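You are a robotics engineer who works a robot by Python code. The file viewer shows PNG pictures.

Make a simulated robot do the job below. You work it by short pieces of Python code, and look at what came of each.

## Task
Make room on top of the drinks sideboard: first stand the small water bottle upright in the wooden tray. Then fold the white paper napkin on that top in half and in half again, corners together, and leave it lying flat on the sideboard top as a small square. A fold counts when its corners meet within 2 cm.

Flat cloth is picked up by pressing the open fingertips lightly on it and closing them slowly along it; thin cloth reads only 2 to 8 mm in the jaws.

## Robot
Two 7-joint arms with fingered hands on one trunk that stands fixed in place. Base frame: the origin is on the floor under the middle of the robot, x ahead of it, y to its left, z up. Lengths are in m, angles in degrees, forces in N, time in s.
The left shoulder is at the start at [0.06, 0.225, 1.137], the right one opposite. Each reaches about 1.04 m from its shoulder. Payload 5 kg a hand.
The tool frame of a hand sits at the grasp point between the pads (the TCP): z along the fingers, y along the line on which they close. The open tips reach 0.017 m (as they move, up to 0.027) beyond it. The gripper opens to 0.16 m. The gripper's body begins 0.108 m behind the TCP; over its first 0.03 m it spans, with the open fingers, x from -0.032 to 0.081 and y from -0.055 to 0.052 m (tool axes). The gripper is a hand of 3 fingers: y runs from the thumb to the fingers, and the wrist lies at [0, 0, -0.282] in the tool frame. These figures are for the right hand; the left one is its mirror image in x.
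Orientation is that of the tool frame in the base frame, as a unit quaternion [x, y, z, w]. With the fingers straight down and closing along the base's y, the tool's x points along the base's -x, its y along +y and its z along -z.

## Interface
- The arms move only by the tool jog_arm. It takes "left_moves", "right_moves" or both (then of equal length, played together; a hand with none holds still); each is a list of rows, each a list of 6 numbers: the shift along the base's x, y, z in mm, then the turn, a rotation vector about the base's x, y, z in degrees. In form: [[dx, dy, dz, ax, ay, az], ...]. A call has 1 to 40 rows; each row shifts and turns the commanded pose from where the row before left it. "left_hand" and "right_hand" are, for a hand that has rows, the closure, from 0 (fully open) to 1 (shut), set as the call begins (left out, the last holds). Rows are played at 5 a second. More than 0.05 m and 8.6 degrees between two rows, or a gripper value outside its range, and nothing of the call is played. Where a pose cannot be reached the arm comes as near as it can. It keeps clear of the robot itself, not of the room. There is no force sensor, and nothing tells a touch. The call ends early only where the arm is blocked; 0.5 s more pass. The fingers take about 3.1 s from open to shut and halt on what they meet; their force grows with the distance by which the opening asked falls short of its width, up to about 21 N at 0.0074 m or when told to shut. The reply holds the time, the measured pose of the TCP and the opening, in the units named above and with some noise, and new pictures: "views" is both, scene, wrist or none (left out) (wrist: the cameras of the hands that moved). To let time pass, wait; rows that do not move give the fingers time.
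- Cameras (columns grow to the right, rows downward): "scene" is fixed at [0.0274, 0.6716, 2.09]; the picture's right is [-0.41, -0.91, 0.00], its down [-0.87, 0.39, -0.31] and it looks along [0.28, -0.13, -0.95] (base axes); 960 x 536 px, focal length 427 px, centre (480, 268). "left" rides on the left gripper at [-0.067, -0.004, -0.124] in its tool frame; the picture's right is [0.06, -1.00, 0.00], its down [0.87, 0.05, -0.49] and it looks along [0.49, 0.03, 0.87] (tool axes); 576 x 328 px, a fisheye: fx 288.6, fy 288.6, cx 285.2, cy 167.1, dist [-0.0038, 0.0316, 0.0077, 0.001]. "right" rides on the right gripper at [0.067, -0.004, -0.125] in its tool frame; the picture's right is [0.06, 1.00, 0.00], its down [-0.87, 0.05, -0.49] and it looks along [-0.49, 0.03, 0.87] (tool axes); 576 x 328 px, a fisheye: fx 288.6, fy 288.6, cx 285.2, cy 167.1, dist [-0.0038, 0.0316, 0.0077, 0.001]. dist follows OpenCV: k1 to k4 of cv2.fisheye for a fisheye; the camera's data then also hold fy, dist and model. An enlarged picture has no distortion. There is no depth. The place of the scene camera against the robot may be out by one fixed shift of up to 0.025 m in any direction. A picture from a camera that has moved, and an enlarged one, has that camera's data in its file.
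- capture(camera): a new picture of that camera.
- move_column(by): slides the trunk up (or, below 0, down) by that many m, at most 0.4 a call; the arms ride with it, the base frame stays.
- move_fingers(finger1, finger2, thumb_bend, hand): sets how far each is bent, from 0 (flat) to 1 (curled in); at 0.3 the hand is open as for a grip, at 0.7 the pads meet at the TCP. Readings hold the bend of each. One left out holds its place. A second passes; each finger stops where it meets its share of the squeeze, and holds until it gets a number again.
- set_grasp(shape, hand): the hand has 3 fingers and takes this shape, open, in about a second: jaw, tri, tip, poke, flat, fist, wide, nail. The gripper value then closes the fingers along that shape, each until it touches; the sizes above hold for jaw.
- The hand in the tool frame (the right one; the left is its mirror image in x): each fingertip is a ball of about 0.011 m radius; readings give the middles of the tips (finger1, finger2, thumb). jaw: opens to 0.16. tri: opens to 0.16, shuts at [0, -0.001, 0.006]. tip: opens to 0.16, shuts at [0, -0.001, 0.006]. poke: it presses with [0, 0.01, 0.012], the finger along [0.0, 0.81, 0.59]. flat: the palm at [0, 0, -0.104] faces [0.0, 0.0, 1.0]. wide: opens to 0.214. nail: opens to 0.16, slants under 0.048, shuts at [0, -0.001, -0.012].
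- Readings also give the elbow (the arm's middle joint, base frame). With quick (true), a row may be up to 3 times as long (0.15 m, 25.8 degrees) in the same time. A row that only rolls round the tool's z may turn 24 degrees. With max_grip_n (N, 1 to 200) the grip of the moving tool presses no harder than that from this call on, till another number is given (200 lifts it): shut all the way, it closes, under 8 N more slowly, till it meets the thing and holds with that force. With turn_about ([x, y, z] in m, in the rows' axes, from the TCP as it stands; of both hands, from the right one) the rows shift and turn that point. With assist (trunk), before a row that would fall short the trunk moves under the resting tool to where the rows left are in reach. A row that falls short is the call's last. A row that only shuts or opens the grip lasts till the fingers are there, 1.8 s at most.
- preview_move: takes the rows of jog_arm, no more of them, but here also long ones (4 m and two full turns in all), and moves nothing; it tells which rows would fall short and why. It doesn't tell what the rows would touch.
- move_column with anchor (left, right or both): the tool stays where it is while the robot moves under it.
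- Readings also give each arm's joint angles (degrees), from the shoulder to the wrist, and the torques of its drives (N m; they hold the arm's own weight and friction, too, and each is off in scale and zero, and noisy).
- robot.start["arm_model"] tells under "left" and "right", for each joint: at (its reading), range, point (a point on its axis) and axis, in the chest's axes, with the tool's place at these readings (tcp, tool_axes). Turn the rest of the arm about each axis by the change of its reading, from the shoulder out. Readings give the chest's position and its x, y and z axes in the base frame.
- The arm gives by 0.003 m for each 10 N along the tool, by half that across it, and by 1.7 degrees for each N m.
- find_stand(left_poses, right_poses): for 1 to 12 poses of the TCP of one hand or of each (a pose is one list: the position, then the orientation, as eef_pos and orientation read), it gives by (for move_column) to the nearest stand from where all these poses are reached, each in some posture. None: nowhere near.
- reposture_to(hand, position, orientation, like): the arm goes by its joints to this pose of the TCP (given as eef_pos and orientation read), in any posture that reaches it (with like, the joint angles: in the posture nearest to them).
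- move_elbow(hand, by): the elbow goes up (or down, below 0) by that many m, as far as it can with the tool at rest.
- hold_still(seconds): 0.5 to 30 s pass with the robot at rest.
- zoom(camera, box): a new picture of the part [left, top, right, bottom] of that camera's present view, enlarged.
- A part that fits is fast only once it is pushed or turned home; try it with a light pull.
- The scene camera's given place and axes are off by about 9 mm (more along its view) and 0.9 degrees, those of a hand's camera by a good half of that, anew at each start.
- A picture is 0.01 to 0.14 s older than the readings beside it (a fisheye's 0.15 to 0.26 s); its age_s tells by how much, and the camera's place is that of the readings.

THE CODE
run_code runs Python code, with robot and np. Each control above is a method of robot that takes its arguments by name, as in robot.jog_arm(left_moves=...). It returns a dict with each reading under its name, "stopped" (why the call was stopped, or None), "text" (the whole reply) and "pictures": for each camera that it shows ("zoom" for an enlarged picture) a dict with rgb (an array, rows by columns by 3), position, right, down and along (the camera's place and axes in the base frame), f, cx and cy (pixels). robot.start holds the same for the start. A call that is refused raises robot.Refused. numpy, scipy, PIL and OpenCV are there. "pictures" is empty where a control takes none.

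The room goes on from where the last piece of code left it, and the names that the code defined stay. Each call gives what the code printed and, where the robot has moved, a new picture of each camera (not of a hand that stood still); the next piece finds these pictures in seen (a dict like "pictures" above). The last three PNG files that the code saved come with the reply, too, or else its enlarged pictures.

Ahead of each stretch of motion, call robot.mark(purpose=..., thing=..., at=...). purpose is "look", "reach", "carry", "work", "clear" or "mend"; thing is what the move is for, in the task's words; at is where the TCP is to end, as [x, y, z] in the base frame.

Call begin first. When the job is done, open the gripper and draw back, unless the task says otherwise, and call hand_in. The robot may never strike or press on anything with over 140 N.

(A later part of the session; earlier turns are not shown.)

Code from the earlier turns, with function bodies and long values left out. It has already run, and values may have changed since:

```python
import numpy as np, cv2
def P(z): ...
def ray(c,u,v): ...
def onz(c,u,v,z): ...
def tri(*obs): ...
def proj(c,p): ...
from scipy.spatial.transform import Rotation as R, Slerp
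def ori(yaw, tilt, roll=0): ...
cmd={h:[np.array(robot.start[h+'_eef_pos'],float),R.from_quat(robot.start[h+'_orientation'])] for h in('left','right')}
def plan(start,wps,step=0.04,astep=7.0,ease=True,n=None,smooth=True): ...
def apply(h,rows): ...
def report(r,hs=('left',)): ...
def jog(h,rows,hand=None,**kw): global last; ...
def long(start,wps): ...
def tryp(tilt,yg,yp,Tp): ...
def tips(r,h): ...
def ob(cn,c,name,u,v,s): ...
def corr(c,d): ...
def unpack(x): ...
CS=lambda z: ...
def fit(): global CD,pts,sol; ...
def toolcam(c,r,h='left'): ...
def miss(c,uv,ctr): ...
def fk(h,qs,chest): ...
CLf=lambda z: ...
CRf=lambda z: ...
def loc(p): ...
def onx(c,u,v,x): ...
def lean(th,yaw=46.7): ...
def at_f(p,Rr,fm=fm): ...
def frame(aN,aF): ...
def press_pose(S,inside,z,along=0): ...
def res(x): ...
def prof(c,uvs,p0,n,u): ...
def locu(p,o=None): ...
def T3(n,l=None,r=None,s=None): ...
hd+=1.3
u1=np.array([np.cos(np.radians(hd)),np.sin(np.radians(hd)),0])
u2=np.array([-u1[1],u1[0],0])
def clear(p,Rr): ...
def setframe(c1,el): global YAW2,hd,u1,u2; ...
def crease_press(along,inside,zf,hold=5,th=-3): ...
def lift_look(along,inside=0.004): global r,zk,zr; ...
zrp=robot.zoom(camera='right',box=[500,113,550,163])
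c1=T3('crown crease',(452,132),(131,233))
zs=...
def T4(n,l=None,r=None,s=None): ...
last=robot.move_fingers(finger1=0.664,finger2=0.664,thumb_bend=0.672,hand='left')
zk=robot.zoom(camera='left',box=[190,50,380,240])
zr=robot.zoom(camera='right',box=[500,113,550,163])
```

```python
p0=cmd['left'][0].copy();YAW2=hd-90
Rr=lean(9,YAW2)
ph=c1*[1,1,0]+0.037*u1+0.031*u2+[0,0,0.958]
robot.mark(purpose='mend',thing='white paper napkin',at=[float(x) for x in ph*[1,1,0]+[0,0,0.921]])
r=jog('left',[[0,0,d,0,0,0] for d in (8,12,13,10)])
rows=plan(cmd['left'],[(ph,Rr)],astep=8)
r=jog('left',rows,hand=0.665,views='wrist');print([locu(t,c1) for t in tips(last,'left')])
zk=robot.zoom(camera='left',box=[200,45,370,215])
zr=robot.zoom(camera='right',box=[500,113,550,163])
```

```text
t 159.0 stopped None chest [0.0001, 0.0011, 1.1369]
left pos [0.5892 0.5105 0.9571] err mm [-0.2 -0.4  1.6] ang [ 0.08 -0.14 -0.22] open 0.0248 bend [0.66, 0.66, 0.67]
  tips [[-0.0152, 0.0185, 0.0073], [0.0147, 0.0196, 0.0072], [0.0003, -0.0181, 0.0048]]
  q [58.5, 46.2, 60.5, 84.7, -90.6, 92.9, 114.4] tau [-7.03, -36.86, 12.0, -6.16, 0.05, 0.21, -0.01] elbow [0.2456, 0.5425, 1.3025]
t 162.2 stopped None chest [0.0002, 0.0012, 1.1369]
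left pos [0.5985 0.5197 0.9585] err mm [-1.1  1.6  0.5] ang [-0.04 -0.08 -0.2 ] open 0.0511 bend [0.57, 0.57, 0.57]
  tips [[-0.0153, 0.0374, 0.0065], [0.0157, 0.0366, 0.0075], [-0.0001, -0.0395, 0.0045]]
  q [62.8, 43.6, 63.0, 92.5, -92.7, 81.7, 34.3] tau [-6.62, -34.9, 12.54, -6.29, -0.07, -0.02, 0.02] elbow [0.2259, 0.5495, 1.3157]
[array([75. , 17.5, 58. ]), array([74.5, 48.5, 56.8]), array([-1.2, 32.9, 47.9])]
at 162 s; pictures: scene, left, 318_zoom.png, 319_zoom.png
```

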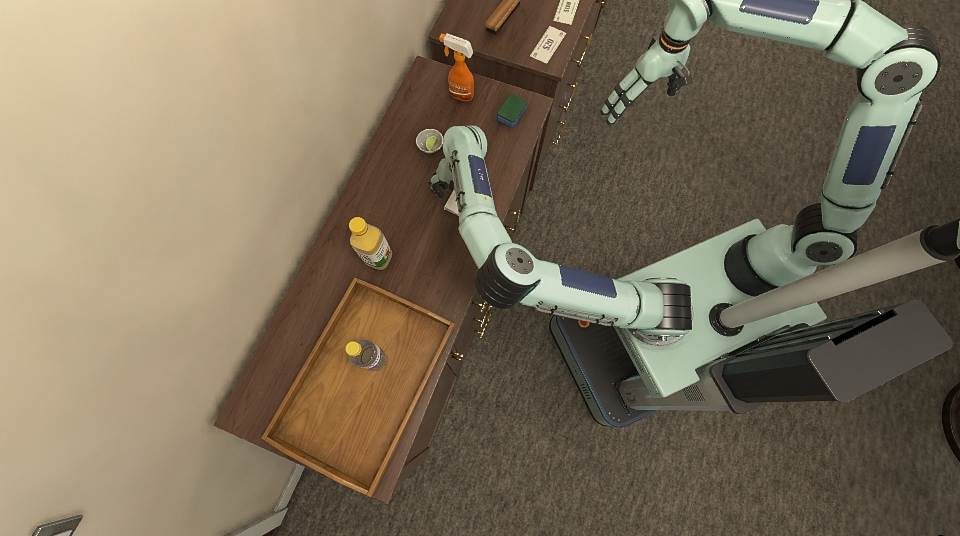

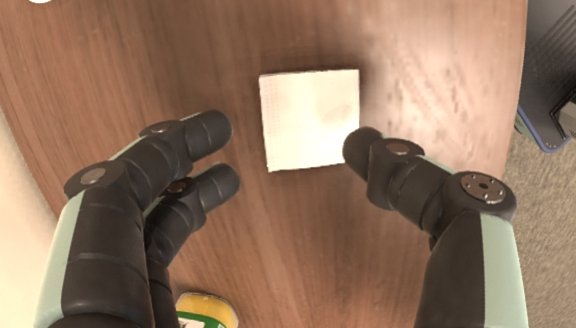

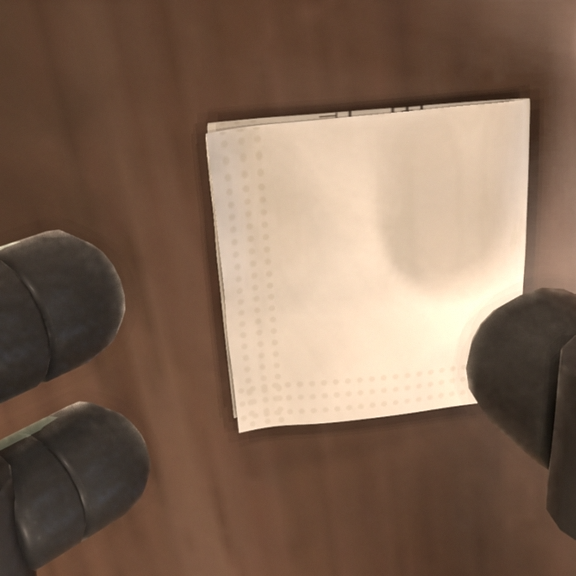

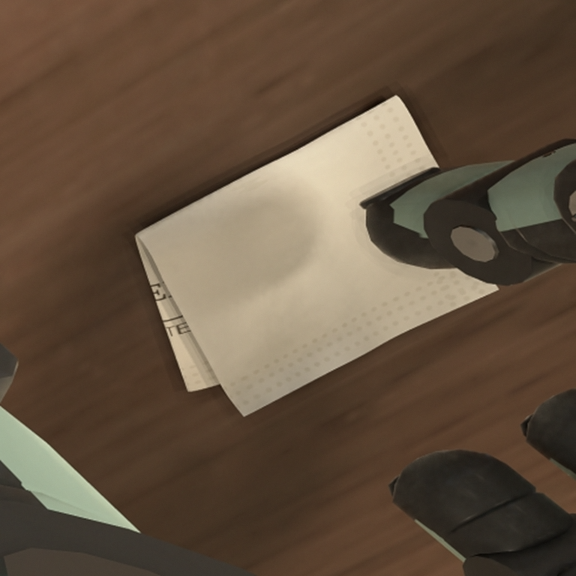

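```python
c1n=T4('c1',(529,98),(135,235));el=T4('el',(207,122),(189,392));eu=T4('eu',(205,134),(245,417));tp_=T4('top',(239,433),(498,289))
c1=c1n;setframe(c1,el);print(hd,'gap',np.linalg.norm(el-eu));print('c2',[locu(onz(CRf(zr),399,95,z),c1) for z in (0.902,0.904)],'top',locu(tp_,c1),'eu',locu(eu,c1))
print([locu(t,c1) for t in tips(last,'left')])
```

```text
c1 [0.5924 0.4726 0.9012] [2.1 0.8 1.2] [0.0004, 0.0004]
el [0.6383 0.5141 0.9014] [64.   3.   1.4] [0.0004, 0.0004]
eu [0.6359 0.5092 0.923 ] [59.   0.8 23. ] [0.0002, 0.0002]
top [0.5959 0.5568 0.921 ] [59. 63. 21.] [0.0004, 0.0004]
42.117977411205956 gap 0.02227846493814156
c2 [array([ 1. , 63.7,  2. ]), array([-0.9, 62.2,  4. ])] top [59.1 60.1 21. ] eu [56.8 -2.  23. ]
[array([73.4, 14.1, 58. ]), array([74. , 45.1, 56.8]), array([-2.2, 32.2, 47.9])]
at 162 s; pictures: none, as the robot has not moved
```

```python
YAW2=hd-90;Rr=lean(9,YAW2)
tm=np.array([0,-0.0395,0.0047])
tpos=c1*[1,1,0]+0.0015*u1+0.030*u2
w=[at_f(tpos+[0,0,0.932],Rr,tm),at_f(tpos+[0,0,0.918],Rr,tm)]
robot.mark(purpose='work',thing='white paper napkin',at=[float(x) for x in at_f(tpos+[0,0,0.909],Rr,tm)[0]])
r=jog('left',plan(cmd['left'],w,step=0.011)+[[0,0,d,0,0,0] for d in(-4,-3,-2,0)],views='wrist');print([locu(t,c1) for t in tips(last,'left')])
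zk=robot.zoom(camera='left',box=[200,60,380,240])
zr=robot.zoom(camera='right',box=[500,113,550,163])
```

```text
t 164.4 stopped None chest [-0.0002, -0.0003, 1.1349]
left pos [0.6004 0.5202 0.9247] err mm [-1.4 -1.3  4.9] ang [-0.59  0.26 -0.33] open 0.0525 bend [0.57, 0.57, 0.57]
  tips [[-0.0153, 0.0374, 0.0065], [0.0157, 0.0366, 0.0075], [0.0, -0.0367, 0.004]]
  q [62.4, 46.8, 61.4, 92.2, -94.9, 80.1, 37.6] tau [-4.31, -30.08, 8.74, -4.24, -0.2, 0.06, -0.07] elbow [0.234, 0.5539, 1.2935]
[array([75.7, 14.4, 23.8]), array([75.3, 45.4, 22.6]), array([ 2.1, 30.1, 15.4])]
at 164 s; pictures: scene, left, 322_zoom.png, 323_zoom.png
```

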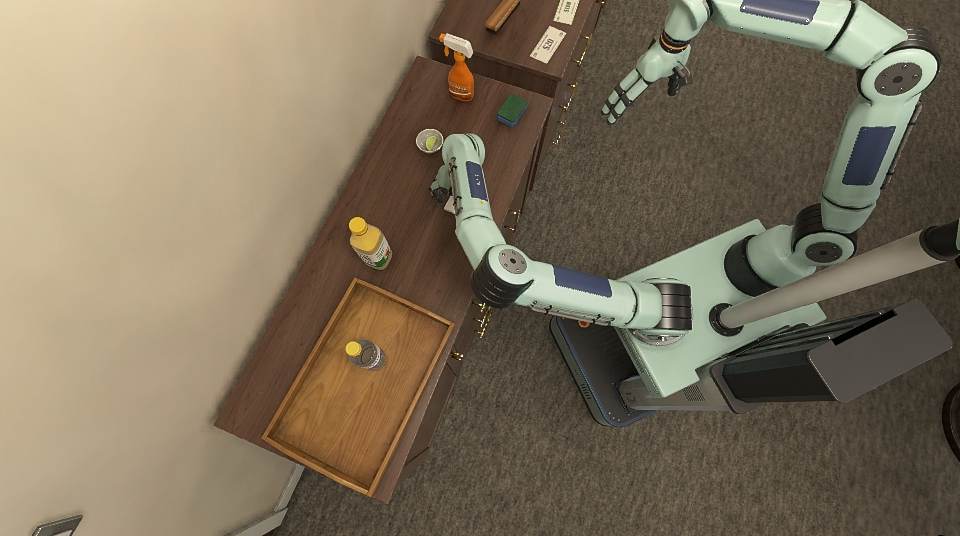

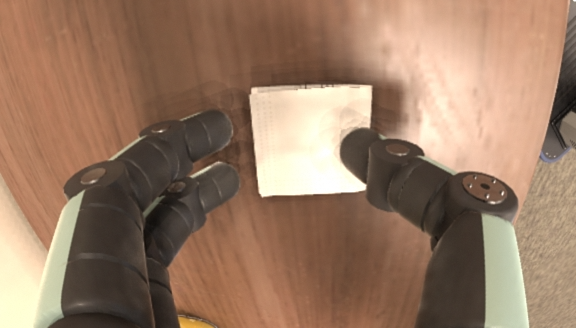

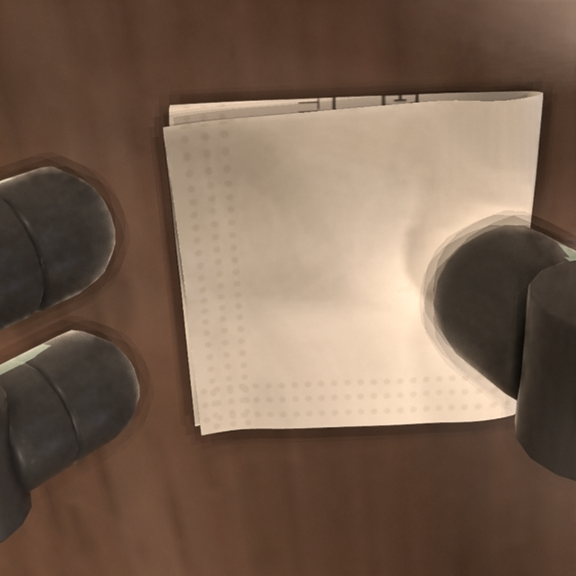

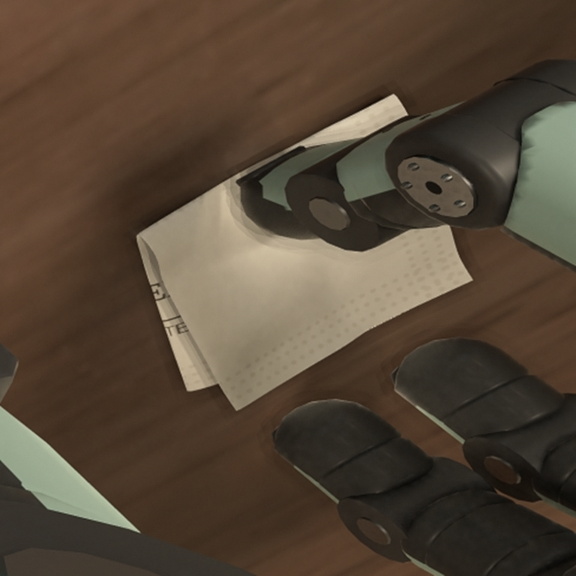

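```python
T4('c1',(544,91),(136,235));el=T4('el',(169,105),(188,392));eu=T4('eu',(163,127),(236,411));tp_=T4('top',(202,435),(473,280))
print([locu(t,c1) for t in tips(last,'left')])
print('f1 img',locu(tri((CLf(zk),60,235),(CRf(zr),320,447))[0],c1))
```

```text
c1 [0.5915 0.4716 0.9024] [-1.3 -0.1  2.4] [0.0001, 0.0001]
el [0.6374 0.5134 0.9018] [60.7  0.1  1.8] [0.0002, 0.0002]
eu [0.6353 0.5105 0.919 ] [57.2 -0.7 19. ] [0.0002, 0.0002]
top [0.5953 0.5564 0.9149] [58.4 60.2 14.9] [0.0002, 0.0002]
[array([75.7, 14.4, 23.8]), array([75.3, 45.4, 22.6]), array([ 2.1, 30.1, 15.4])]
f1 img [73.1 11.  28.9]
at 164 s; pictures: none, as the robot has not moved
```

```python
last=robot.move_fingers(finger1=0.642,finger2=0.642,hand='left');report(last);print([locu(t,c1) for t in tips(last,'left')])
zk=robot.zoom(camera='left',box=[200,60,380,240])
zr=robot.zoom(camera='right',box=[500,113,550,163])
```

```text
t 165.3 stopped None chest [-0.0001, -0.0002, 1.1349]
left pos [0.6006 0.5204 0.9247] err mm [-1.2 -1.1  4.9] ang [-0.59  0.26 -0.33] open 0.0473 bend [0.64, 0.64, 0.57]
  tips [[-0.0152, 0.0228, 0.0069], [0.0148, 0.023, 0.0071], [-0.0004, -0.0379, 0.0041]]
  q [62.4, 46.8, 61.4, 92.2, -94.9, 80.1, 37.6] tau [-4.27, -30.57, 8.58, -3.57, -0.15, 0.19, -0.01] elbow [0.234, 0.5539, 1.2935]
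[array([61.6, 14.6, 21.3]), array([62. , 44.6, 21. ]), array([ 1.2, 29.7, 15.1])]
at 165 s; pictures: scene, left, 326_zoom.png, 327_zoom.png
```

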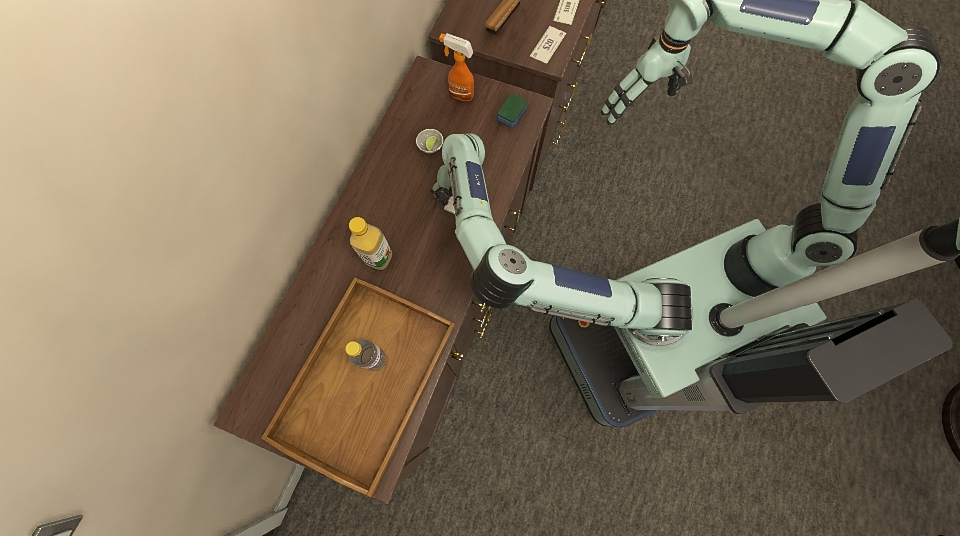

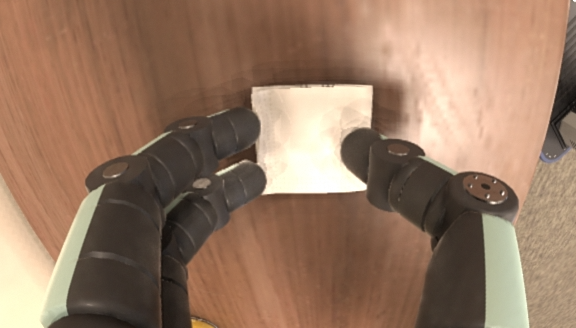

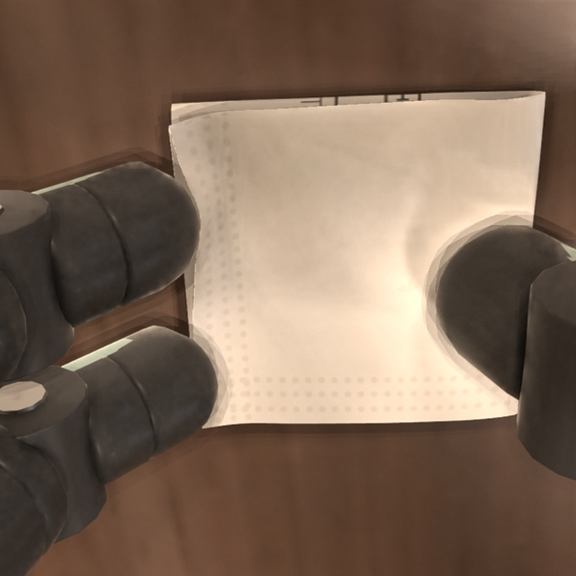

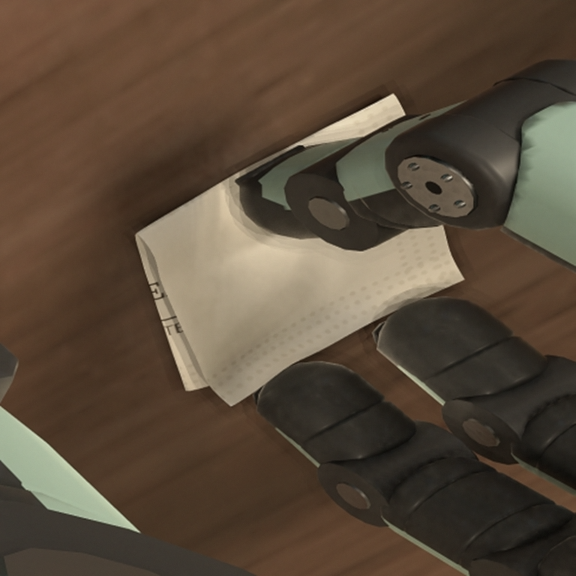

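```python
last=robot.move_fingers(finger1=0.605,finger2=0.605,hand='left')
def pin_pose(a_thumb,a_f2,inside,z,tilt=3.0):
    L=a_f2-a_thumb;S=np.sqrt(L*L-0.015**2);yaw=hd-np.degrees(np.arctan2(0.015,S))
    Rr=R.from_rotvec(np.radians(-tilt)*u2)*R.from_rotvec(np.arcsin(0.0008/L)*u1)*ori(yaw,0)
    mid=np.array([0.0075,-0.0005,0.0056])
    p=c1*[1,1,0]+inside*u1+(a_thumb+a_f2)/2*u2+[0,0,z]-Rr.apply(mid)
    return p,Rr,S
ph,Rr,S=pin_pose(0.006,0.043,0.011,0.952);print(S,[locu(ph+Rr.apply(v),c1) for v in([-.015,S/2-.0005,.0066],[.015,S/2-.0005,.0066],[0,-S/2-.0005,.0047])])
robot.mark(purpose='reach',thing='white paper napkin',at=[float(x) for x in ph-[0,0,0.045]])
r=jog('left',[[0,0,d,0,0,0] for d in (8,13,13,8)])
r=jog('left',plan(cmd['left'],[(ph,Rr)],astep=8),hand=float(1-(S-0.0225)/0.16),views='wrist');print([locu(t,c1) for t in tips(last,'left')])
zk=robot.zoom(camera='left',box=[200,30,380,210])
zr=robot.zoom(camera='right',box=[500,113,550,163])
```

```text
0.03382306905057552 [array([38.4, 30.9, 52.6]), array([11. , 43. , 51.4]), array([11. ,  6. , 52.5])]
t 167.5 stopped None chest [0.0005, 0.0006, 1.1364]
left pos [0.5995 0.5207 0.9617] err mm [-2.3 -0.8 -0.1] ang [-0.16 -0.18 -0.33] open 0.0582 bend [0.6, 0.6, 0.56]
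  tips [[-0.0151, 0.03, 0.0068], [0.0147, 0.03, 0.0071], [-0.0002, -0.0407, 0.0049]]
  q [62.7, 43.7, 63.3, 91.8, -93.1, 82.7, 35.3] tau [-5.82, -36.01, 12.54, -6.22, -0.06, 0.0, -0.01] elbow [0.2226, 0.5476, 1.3153]
t 170.1 stopped None chest [0.001, -0.0004, 1.1374]
left pos [0.5902 0.5003 0.96  ] err mm [-0.8 -0.4  2.1] ang [ 0.09 -0.1   0.07] open 0.0105 bend [0.67, 0.67, 0.67]
  tips [[-0.0155, 0.0162, 0.006], [0.0151, 0.016, 0.0056], [-0.0004, -0.0182, 0.0049]]
  q [59.6, 45.2, 62.2, 89.0, -91.8, 89.6, 98.1] tau [-6.64, -36.61, 12.51, -5.56, -0.08, 0.0, -0.03] elbow [0.2385, 0.5442, 1.3088]
[array([38. , 30.7, 55.3]), array([ 9.9, 42.9, 54.5]), array([10.3,  5.3, 54.4])]
at 170 s; pictures: scene, left, 332_zoom.png, 333_zoom.png
```

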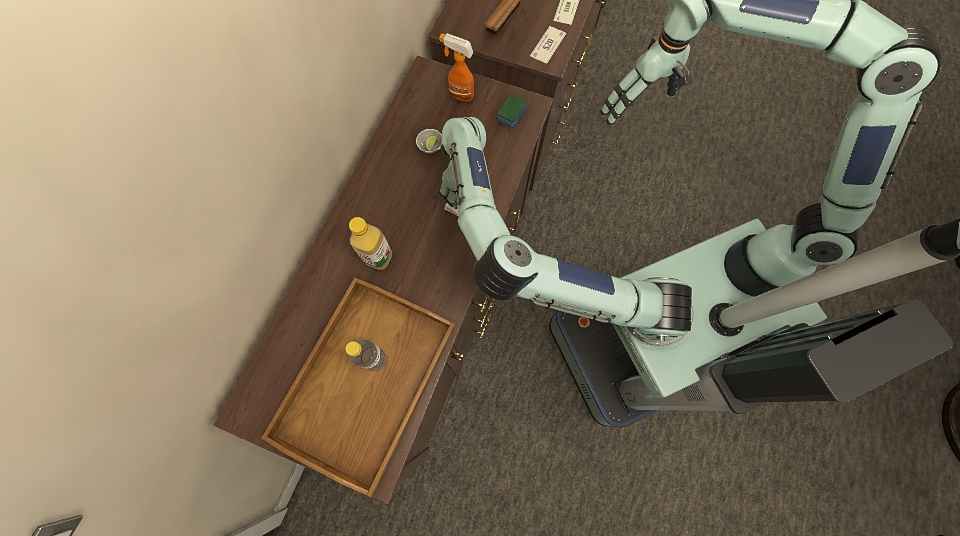

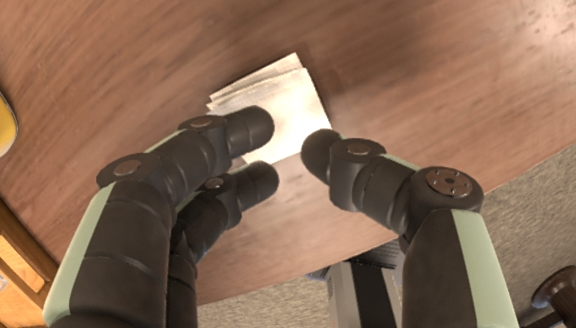

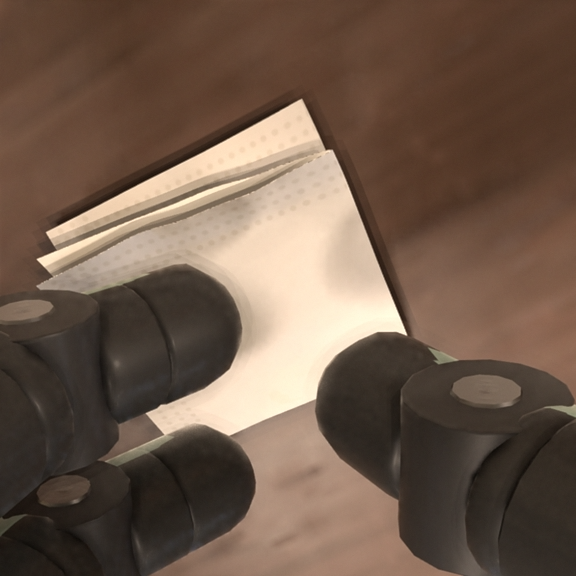

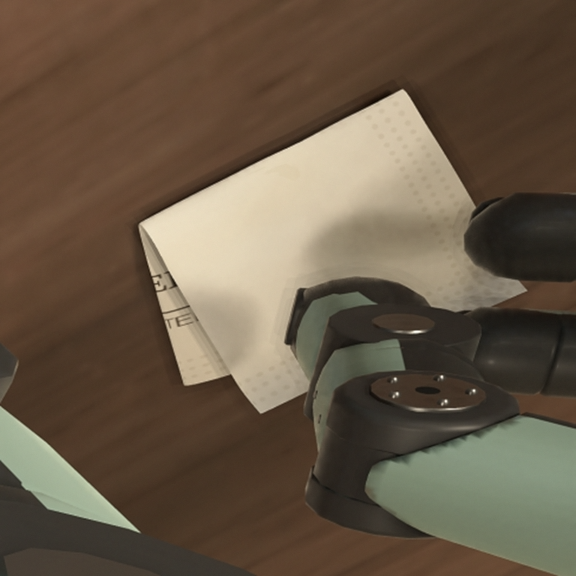

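```python
el=T4('el',(303,98),(184,386));eu=T4('eu',(332,149),(261,414));tp_=T4('top',(37,286),(528,291));print('gap',np.linalg.norm(el-eu))
c1n=onz(CRf(zr),138,225,0.902);c2=onz(CRf(zr),402,89,0.903);print(locu(c1n,c1),locu(c2,c1))
c1=c1n;setframe(c1,el);print(hd)
def pin_press(a1,a2,inside,zf=0.9025,tilt=3.0,hold=5):
    global r,zkp,zrp
    p,Rr,S=pin_pose(a1,a2,inside,0.921,tilt)
    robot.mark(purpose='work',thing='white paper napkin',at=[float(x) for x in p+[0,0,zf-0.921]])
    rows=plan(cmd['left'],[(p+[0,0,0.02],Rr),(p,Rr)],step=0.012);dz=(zf-0.921)*1000
    r=jog('left',rows+[[0,0,dz/4,0,0,0]]*4+[[0]*6]*hold,views='wrist');print([locu(t,c1) for t in tips(last,'left')])
    zkp=robot.zoom(camera='left',box=[200,50,380,230]);zrp=robot.zoom(camera='right',box=[500,113,550,163])
pin_press(0.007,0.044,0.009,hold=15)
```

```text
el [0.6371 0.5114 0.8996] [59.2 -1.2 -0.4] [0.0001, 0.0001]
eu [0.6325 0.5045 0.9282] [51.1 -3.2 28.2] [0.0001, 0.0001]
top [0.5936 0.5522 0.9291] [54.3 58.2 29.1] [0.0, 0.0]
gap 0.029778012022295994
[-4.5 -0.6  2. ] [-2.4 61.8  3. ]
41.60320564462847
t 175.0 stopped None chest [-0.0011, -0.0006, 1.1367]
left pos [0.5863 0.4962 0.92  ] err mm [ 0.2 -0.4 11.6] ang [-0.21 -0.36  0.12] open 0.0119 bend [0.67, 0.67, 0.67]
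  tips [[-0.0152, 0.0161, 0.0069], [0.0151, 0.016, 0.0056], [0.0002, -0.0167, 0.0037]]
  q [60.9, 48.2, 61.6, 91.7, -93.8, 85.8, 101.3] tau [-4.05, -22.75, 5.81, -1.18, 0.08, -0.4, 0.09] elbow [0.2423, 0.5513, 1.2897]
[array([36.4, 31.1, 14.4]), array([ 8.6, 43.2, 14.3]), array([ 9. ,  7.2, 15.7])]
at 175 s; pictures: scene, left, 336_zoom.png, 337_zoom.png
```

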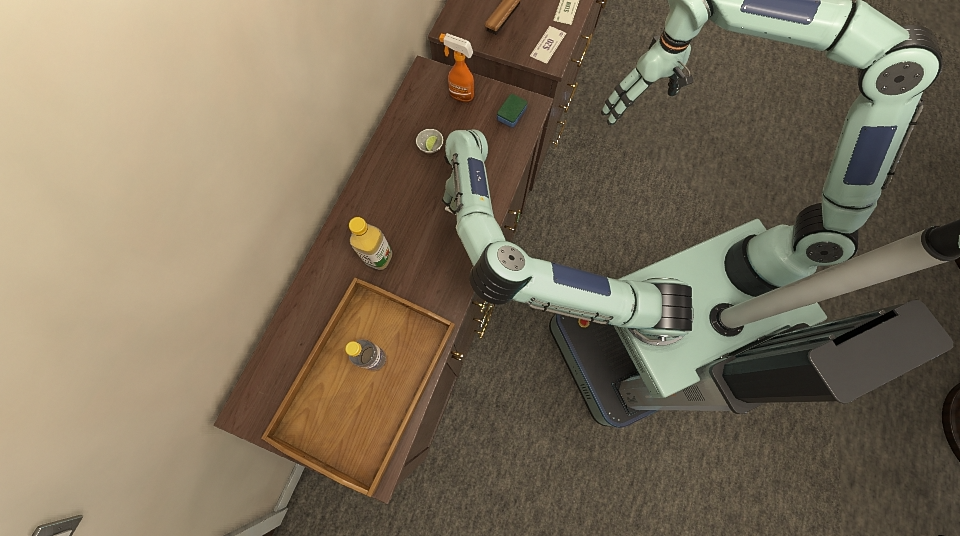

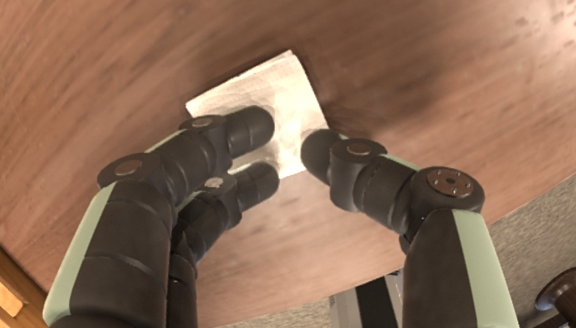

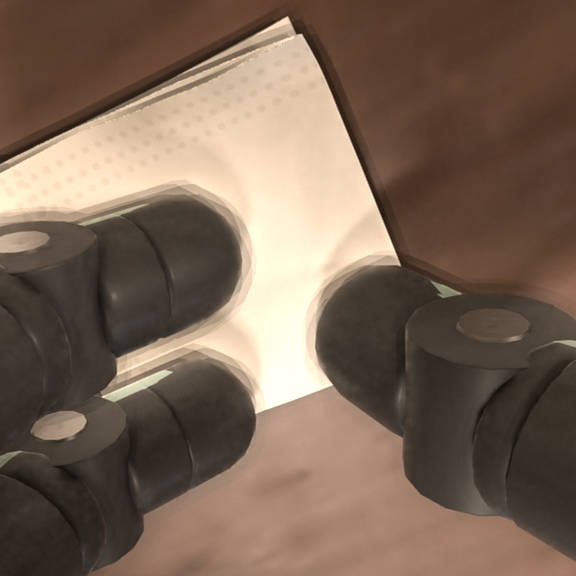

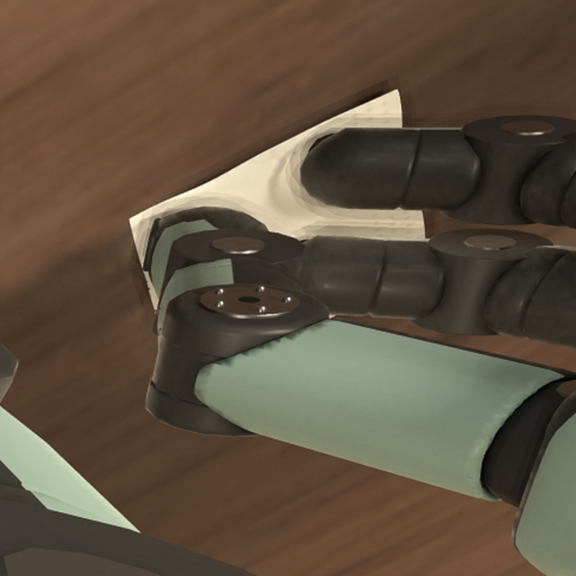

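```python
last=robot.hold_still(seconds=15)
def lift2(a1,a2,inside=0.009):
    global r,zk,zr
    p,Rr,S=pin_pose(a1,a2,inside,0.950)
    robot.mark(purpose='clear',thing='white paper napkin',at=[float(x) for x in p])
    r=jog('left',plan(cmd['left'],[(cmd['left'][0]+[0,0,0.032],cmd['left'][1]),(p,Rr)],step=0.013),views='wrist')
    zk=robot.zoom(camera='left',box=[200,30,380,210]);zr=robot.zoom(camera='right',box=[500,113,550,163])
lift2(0.018,0.055)
```

```text
t 191.6 stopped None chest [-0.0001, 0.0014, 1.1359]
left pos [0.578  0.5048 0.9578] err mm [-0.8 -0.   1.9] ang [-0.01 -0.1  -0.  ] open 0.0103 bend [0.67, 0.67, 0.67]
  tips [[-0.0146, 0.0159, 0.0058], [0.0153, 0.0157, 0.0076], [-0.0002, -0.0177, 0.005]]
  q [62.1, 44.1, 63.3, 91.3, -90.9, 88.4, 97.7] tau [-6.5, -35.06, 12.53, -6.18, -0.03, 0.16, -0.02] elbow [0.2265, 0.5476, 1.3153]
at 192 s; pictures: scene, left, 341_zoom.png, 342_zoom.png
```

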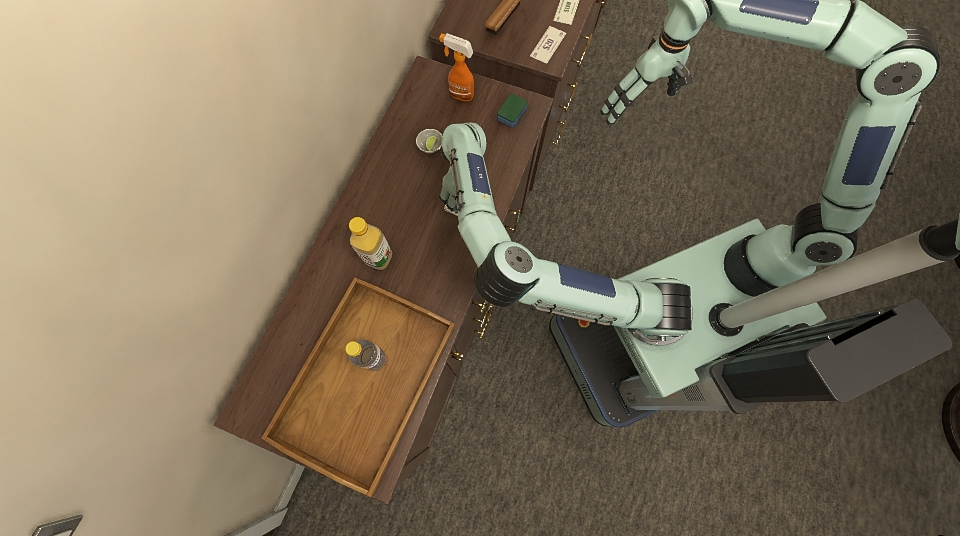

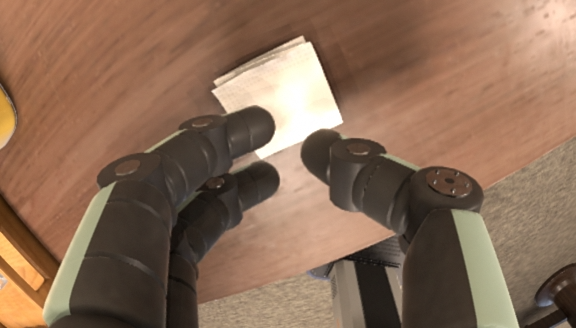

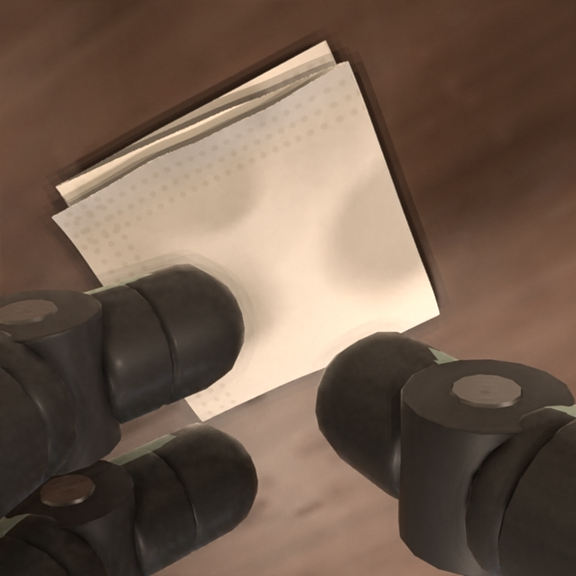

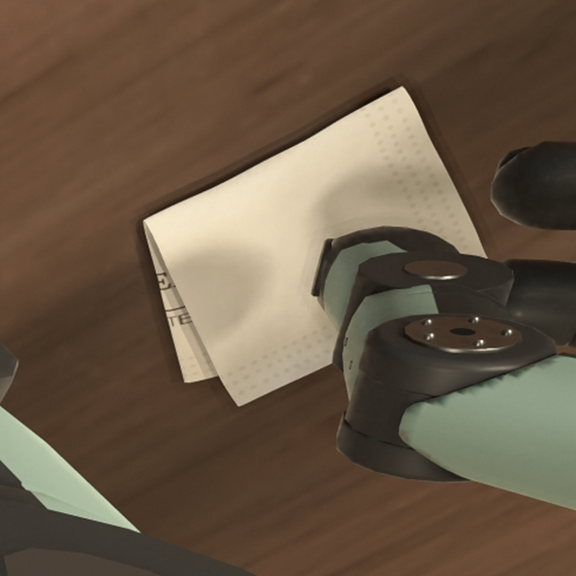

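```python
el=T4('el',(327,40),(185,384));eu=T4('eu',(349,61),(239,407));c1n=T4('c1',(440,314),(143,220));c2=T4('c2',(203,421),(402,86));print('gap',np.linalg.norm(el-eu))
c1=c1n;setframe(c1,el);print(hd)
pin_press(0.019,0.056,0.009,hold=5)
last=robot.hold_still(seconds=12)
lift2(0.012,0.049)
```

```text
el [0.6357 0.5114 0.903 ] [62.7  0.9  3. ] [0.0007, 0.0007]
eu [0.6336 0.5073 0.923 ] [58.4 -0.7 23. ] [0.0005, 0.0005]
c1 [0.5886 0.472  0.903 ] [1.3 2.7 3. ] [0.0, 0.0]
c2 [0.5491 0.5178 0.9045] [ 2.2 63.2  4.5] [0.0002, 0.0002]
gap 0.020523644900455686
39.91309015196475
t 194.8 stopped None chest [-0.0022, -0.0016, 1.1383]
left pos [0.5789 0.5073 0.9196] err mm [ 0.5 -1.5 11.2] ang [-0.2  -0.2  -0.17] open 0.0113 bend [0.67, 0.67, 0.67]
  tips [[-0.0146, 0.0159, 0.0058], [0.015, 0.017, 0.0064], [-0.0001, -0.0174, 0.0035]]
  q [62.7, 47.8, 61.9, 91.8, -93.1, 85.1, 98.1] tau [-2.93, -23.54, 5.19, -1.64, 0.07, -0.21, 0.0] elbow [0.235, 0.5575, 1.2888]
[array([35.3, 42. , 15. ]), array([ 8.8, 55. , 13.2]), array([ 8.4, 17.4, 15.5])]
t 208.4 stopped None chest [0.0009, -0.0005, 1.1358]
left pos [0.5816 0.5023 0.9582] err mm [-1.3 -1.1  2.3] ang [-0.01  0.06 -0.04] open 0.0107 bend [0.67, 0.67, 0.67]
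  tips [[-0.0146, 0.0159, 0.0058], [0.0146, 0.0162, 0.0058], [0.0004, -0.0175, 0.0049]]
  q [61.5, 44.4, 63.1, 90.7, -91.0, 88.8, 95.7] tau [-6.51, -35.63, 12.56, -6.21, 0.0, 0.06, -0.02] elbow [0.2309, 0.5478, 1.3108]
at 208 s; pictures: scene, left, 346_zoom.png, 349_zoom.png, 350_zoom.png
```

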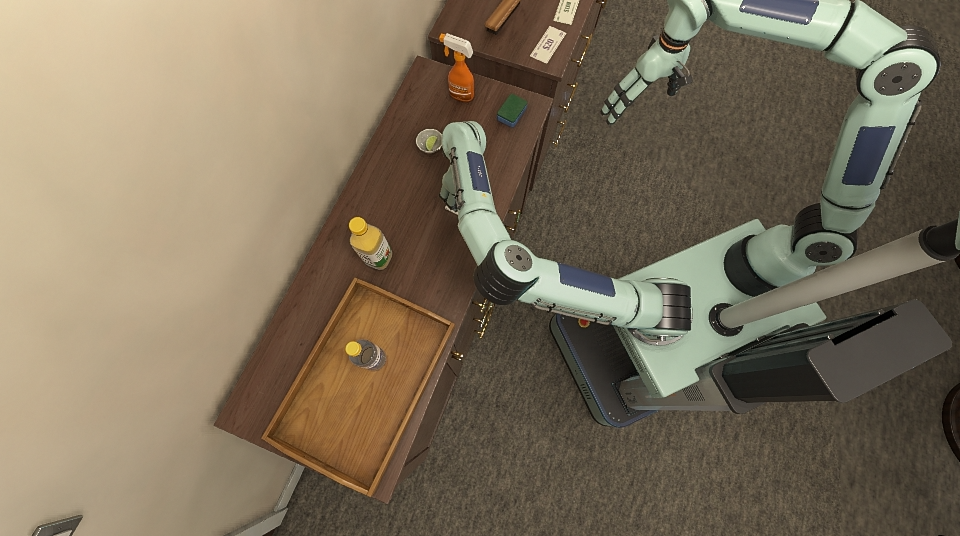

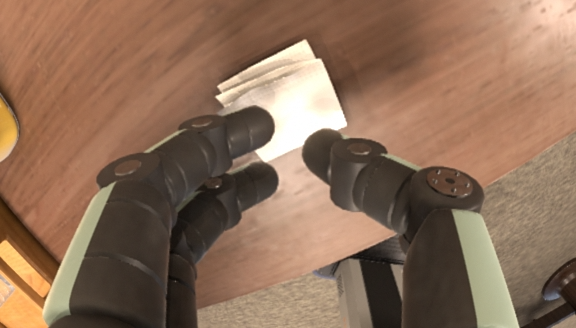

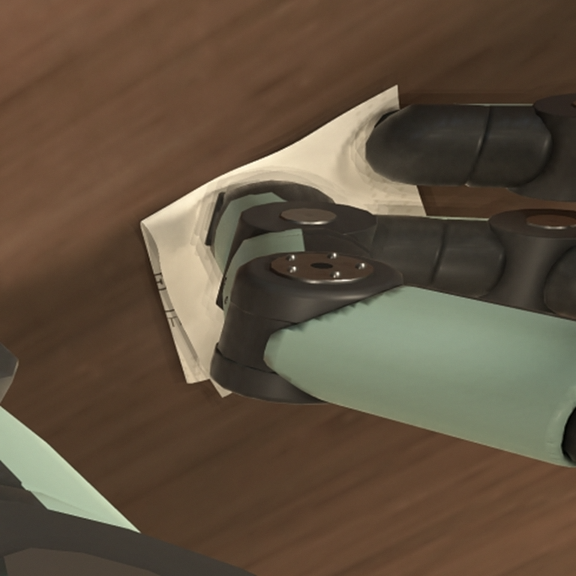

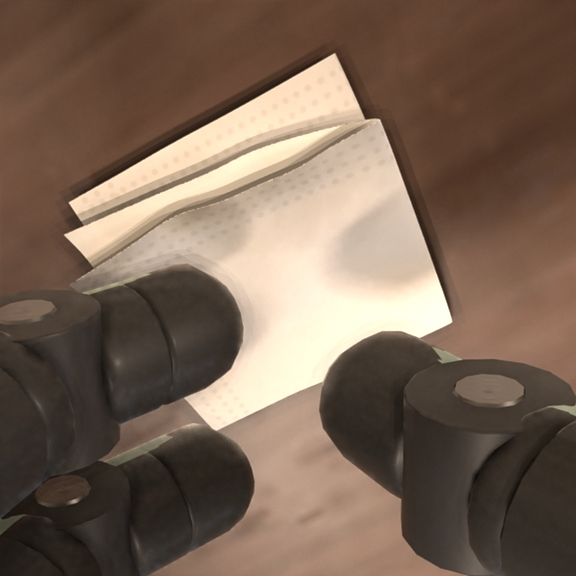

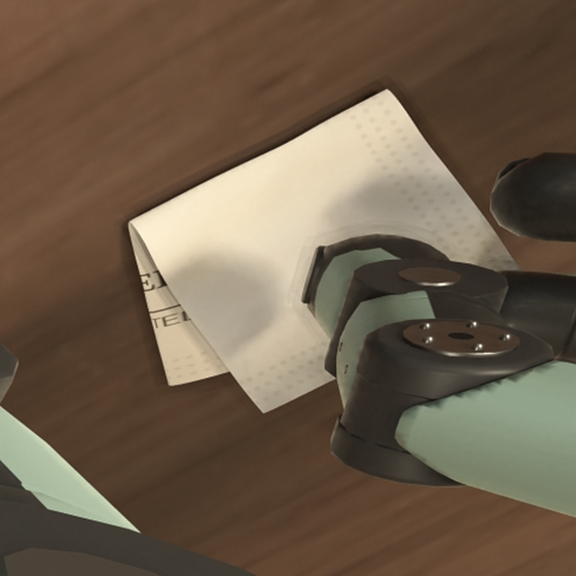

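```python
el=T4('el',(335,53),(167,386));eu=T4('eu',(381,119),(265,414));c1n=T4('c1',(452,322),(128,222));c2=T4('c2',(219,431),(386,89));print('gap',np.linalg.norm(el-eu))
c1=c1n;setframe(c1,el);print(hd,locu(c2,c1))
ze=robot.zoom(camera='left',box=[190,180,420,328])
zr3=robot.zoom(camera='right',box=[400,60,560,200])
zs=robot.zoom(camera='scene',box=[440,150,560,290])
```

```text
el [0.6367 0.5067 0.9006] [59.2 -4.2  0.6] [0.0012, 0.0012]
eu [0.6293 0.498  0.9355] [47.9 -6.2 35.5] [0.0009, 0.0009]
c1 [0.5886 0.467  0.9021] [-3.2 -3.8  2.1] [0.0009, 0.0009]
c2 [0.5495 0.5136 0.9034] [-3.3 57.   3.4] [0.0007, 0.0007]
gap 0.03672138341620594
39.535032571388435 [-0.5 60.8  3.4]
at 208 s; pictures: 352_zoom.png, 353_zoom.png, 354_zoom.png
```

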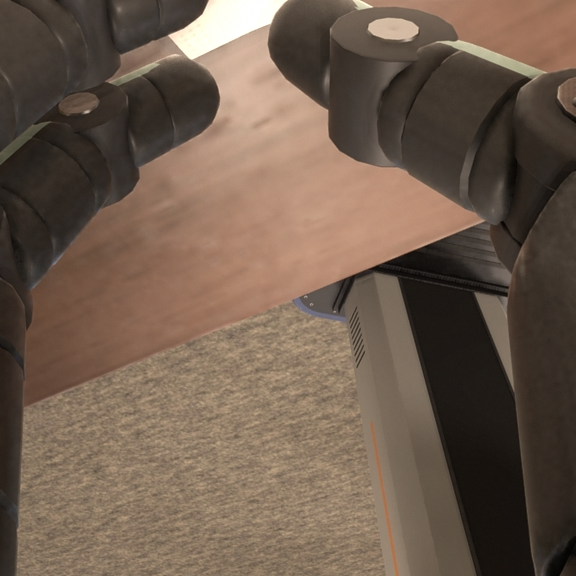

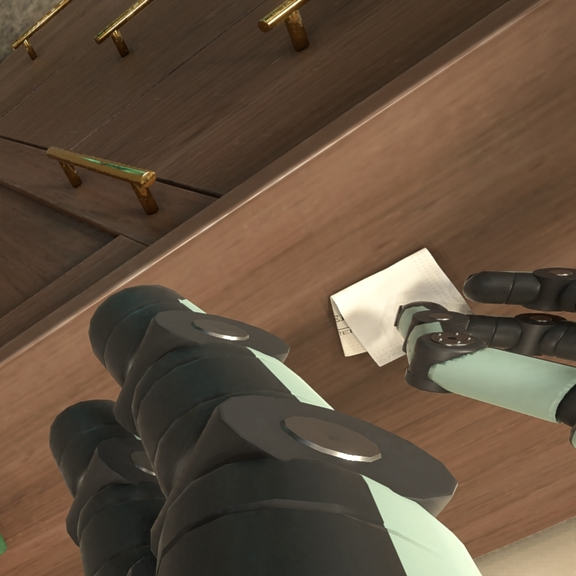

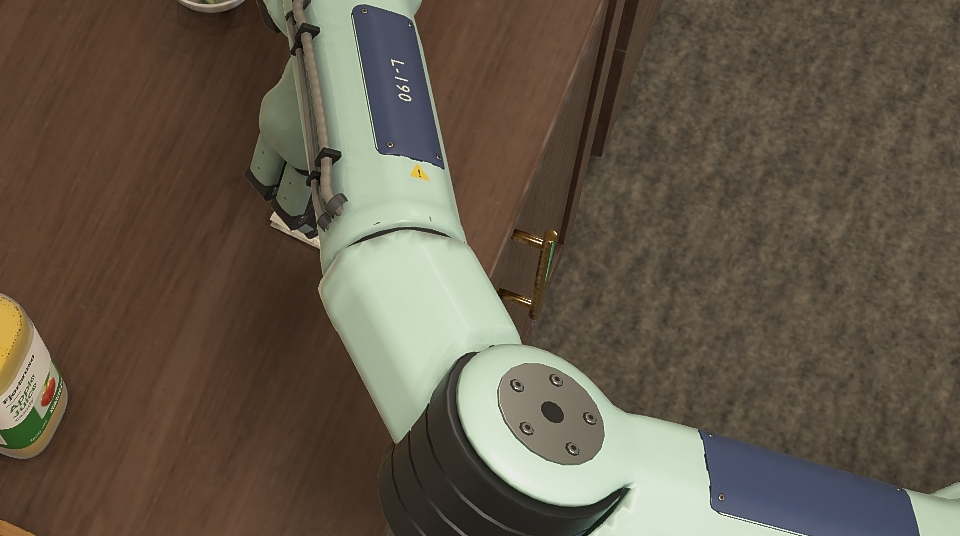

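```python
nn=np.array([np.cos(np.radians(45)),np.sin(np.radians(45)),0]);tt=np.array([-nn[1],nn[0],0])
for name,c,uvs in(('L',CLf(ze),[(24,405),(250,316),(482,221)]),('R',CRf(zr3),[(120,289),(320,152),(500,28)]),('S',CS(zs),[(603,0),(555,114),(490,277)])):
    P_=[onz(c,*uv,0.9) for uv in uvs];print(name,[(round(p@nn,4),round(p@tt,4)) for p in P_])
h1=tri((CRf(zr3),148,178),(CS(zs),551,236));print('handle top',h1,h1[0]@nn,h1[0]@tt)
print('slab lower edge',[ (lambda o,d:(o+d*((0.641-o@nn)/(d@nn)))[2])(*ray(CRf(zr3),*uv)) for uv in((300,146),(400,76))])
print('packet centre n,t',(c1+0.031*u1+0.031*u2)@nn,(c1+0.031*u1+0.031*u2)@tt)
```

```text
L [(np.float64(0.639), np.float64(0.1518)), (np.float64(0.6365), np.float64(0.0248)), (np.float64(0.6361), np.float64(-0.0789))]
R [(np.float64(0.6374), np.float64(-0.2006)), (np.float64(0.6364), np.float64(-0.0596)), (np.float64(0.6352), np.float64(0.0433))]
S [(np.float64(0.638), np.float64(-0.3235)), (np.float64(0.6387), np.float64(-0.2077)), (np.float64(0.6369), np.float64(-0.0526))]
handle top (array([0.5227, 0.3376, 0.8416]), [0.0016, 0.0016]) 0.6083239638547869 -0.13088546519762995
slab lower edge [np.float64(0.8732119063350453), np.float64(0.8721062141430616)]
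packet centre n,t 0.7802333618960475 -0.05807744209917677
at 208 s; pictures: none, as the robot has not moved
```

```python
EDGE=0.637
Rr=lean(2.3,hd)
pg=c1*[1,1,0]+0.020*u1+0.0312*u2+[0,0,0.9155]
Re=lean(2.3,-45);pe=(EDGE+0.027)*nn-0.07*tt+[0,0,0.9155]
pf=(EDGE+0.001)*nn-0.07*tt+[0,0,0.9155]
fm=np.array([0,0.0195,0.0065])
fb=(EDGE+0.0135)*nn-0.07*tt+[0,0,0.912]
print(robot.preview_move(left_moves=long(cmd['left'],[(pg+[0,0,.04],Rr),(pg,Rr),((pg+pe)/2,lean(2.3,-3)),(pe,Re),(pf,Re),at_f(fb,lean(45,-45),fm),(pf,Re),(pf+0.09*nn,Re)]))['text'])
robot.mark(purpose='reach',thing='white paper napkin',at=[float(x) for x in pg])
rows=plan(cmd['left'],[(pg+[0,0,0.042],Rr)],n=4,ease=False)+[[0,0,d,0,0,0] for d in(-4,-9,-9,-8,-6,-4,-2,0)]
r=jog('left',rows,hand=0.89,views='wrist');print([locu(t,c1) for t in tips(last,'left')])
zk=robot.zoom(camera='left',box=[190,50,380,240]);zr=robot.zoom(camera='right',box=[500,113,550,163])
```

```text
every row is in reach
left fingertips at the last pose, as now bent (base frame): [[0.586, 0.466, 0.911], [0.565, 0.487, 0.911], [0.551, 0.452, 0.911]]
t 210.9 stopped None chest [-0.0003, -0.0005, 1.1372]
left pos [0.5827 0.5022 0.9203] err mm [-1.5 -1.6  4.8] ang [ 0.01 -0.33 -0.13] open 0.0169 bend [0.66, 0.65, 0.66]
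  tips [[-0.0145, 0.0193, 0.0061], [0.0156, 0.02, 0.0065], [0.0001, -0.0202, 0.0051]]
  q [59.7, 48.8, 60.5, 88.3, -92.9, 89.7, 118.5] tau [-4.69, -32.95, 10.33, -4.26, -0.17, -0.15, 0.0] elbow [0.2493, 0.549, 1.2841]
[array([32.4, 50.4, 15. ]), array([ 2.3, 51.2, 14.5]), array([17.7, 10.9, 14.5])]
at 211 s; pictures: scene, left, 357_zoom.png, 358_zoom.png
```

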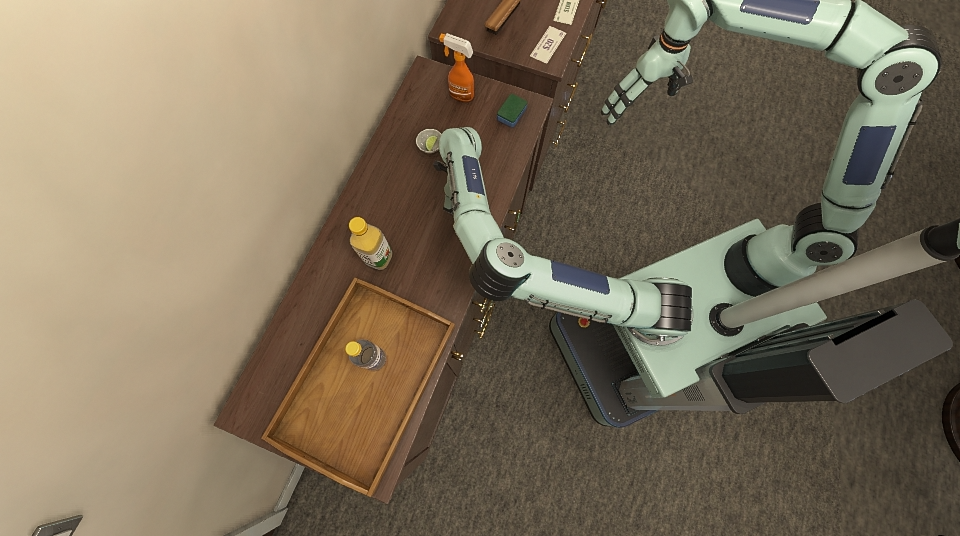

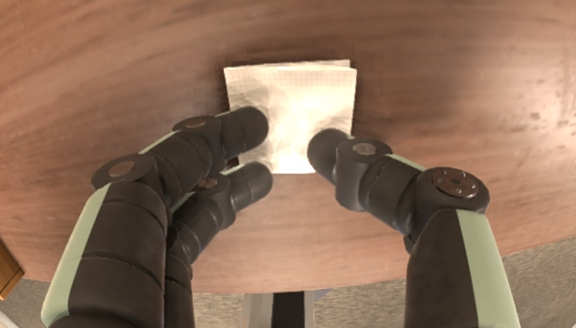

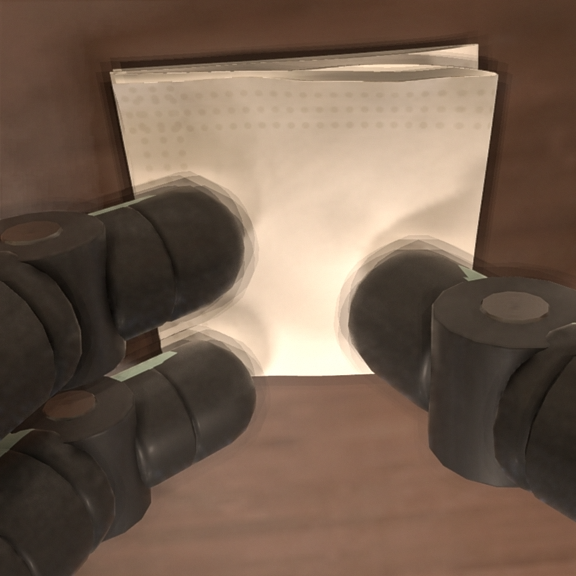

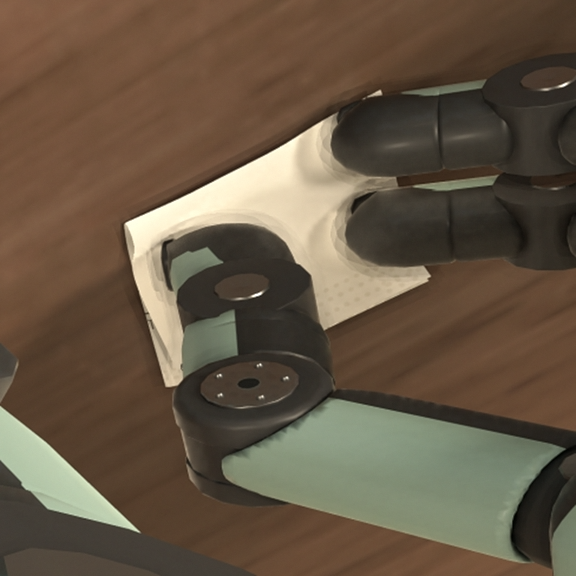

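```python
robot.mark(purpose='carry',thing='white paper napkin',at=[float(x) for x in pf])
r=jog('left',plan(cmd['left'],[(pe+0.006*nn,Re)],step=0.012,astep=6.5),views='wrist')
def loce(p): return (np.array([p@nn-EDGE,p@tt+0.07,p[2]-0.9])*1000).round(1)
print([loce(t) for t in tips(last,'left')])
zk=robot.zoom(camera='left',box=[190,40,400,240]);zr=robot.zoom(camera='right',box=[470,70,540,140])
```

```text
t 214.6 stopped None chest [-0.0002, -0.0005, 1.136]
left pos [0.5232 0.4229 0.9195] err mm [-0.1 -1.4  4. ] ang [-0.2   0.29  0.18] open 0.0176 bend [0.66, 0.66, 0.66]
  tips [[-0.0145, 0.0193, 0.0061], [0.0148, 0.0192, 0.0061], [-0.0004, -0.0214, 0.0049]]
  q [65.7, 43.3, 66.2, 109.7, -91.8, 80.3, 53.3] tau [-4.47, -26.62, 9.27, -2.67, 0.39, 0.5, -0.01] elbow [0.2093, 0.5529, 1.3209]
[array([ 51.5, -15.4,  14. ]), array([51.3, 13.9, 14.1]), array([10.8, -1.4, 13.9])]
at 215 s; pictures: scene, left, 361_zoom.png, 362_zoom.png
```

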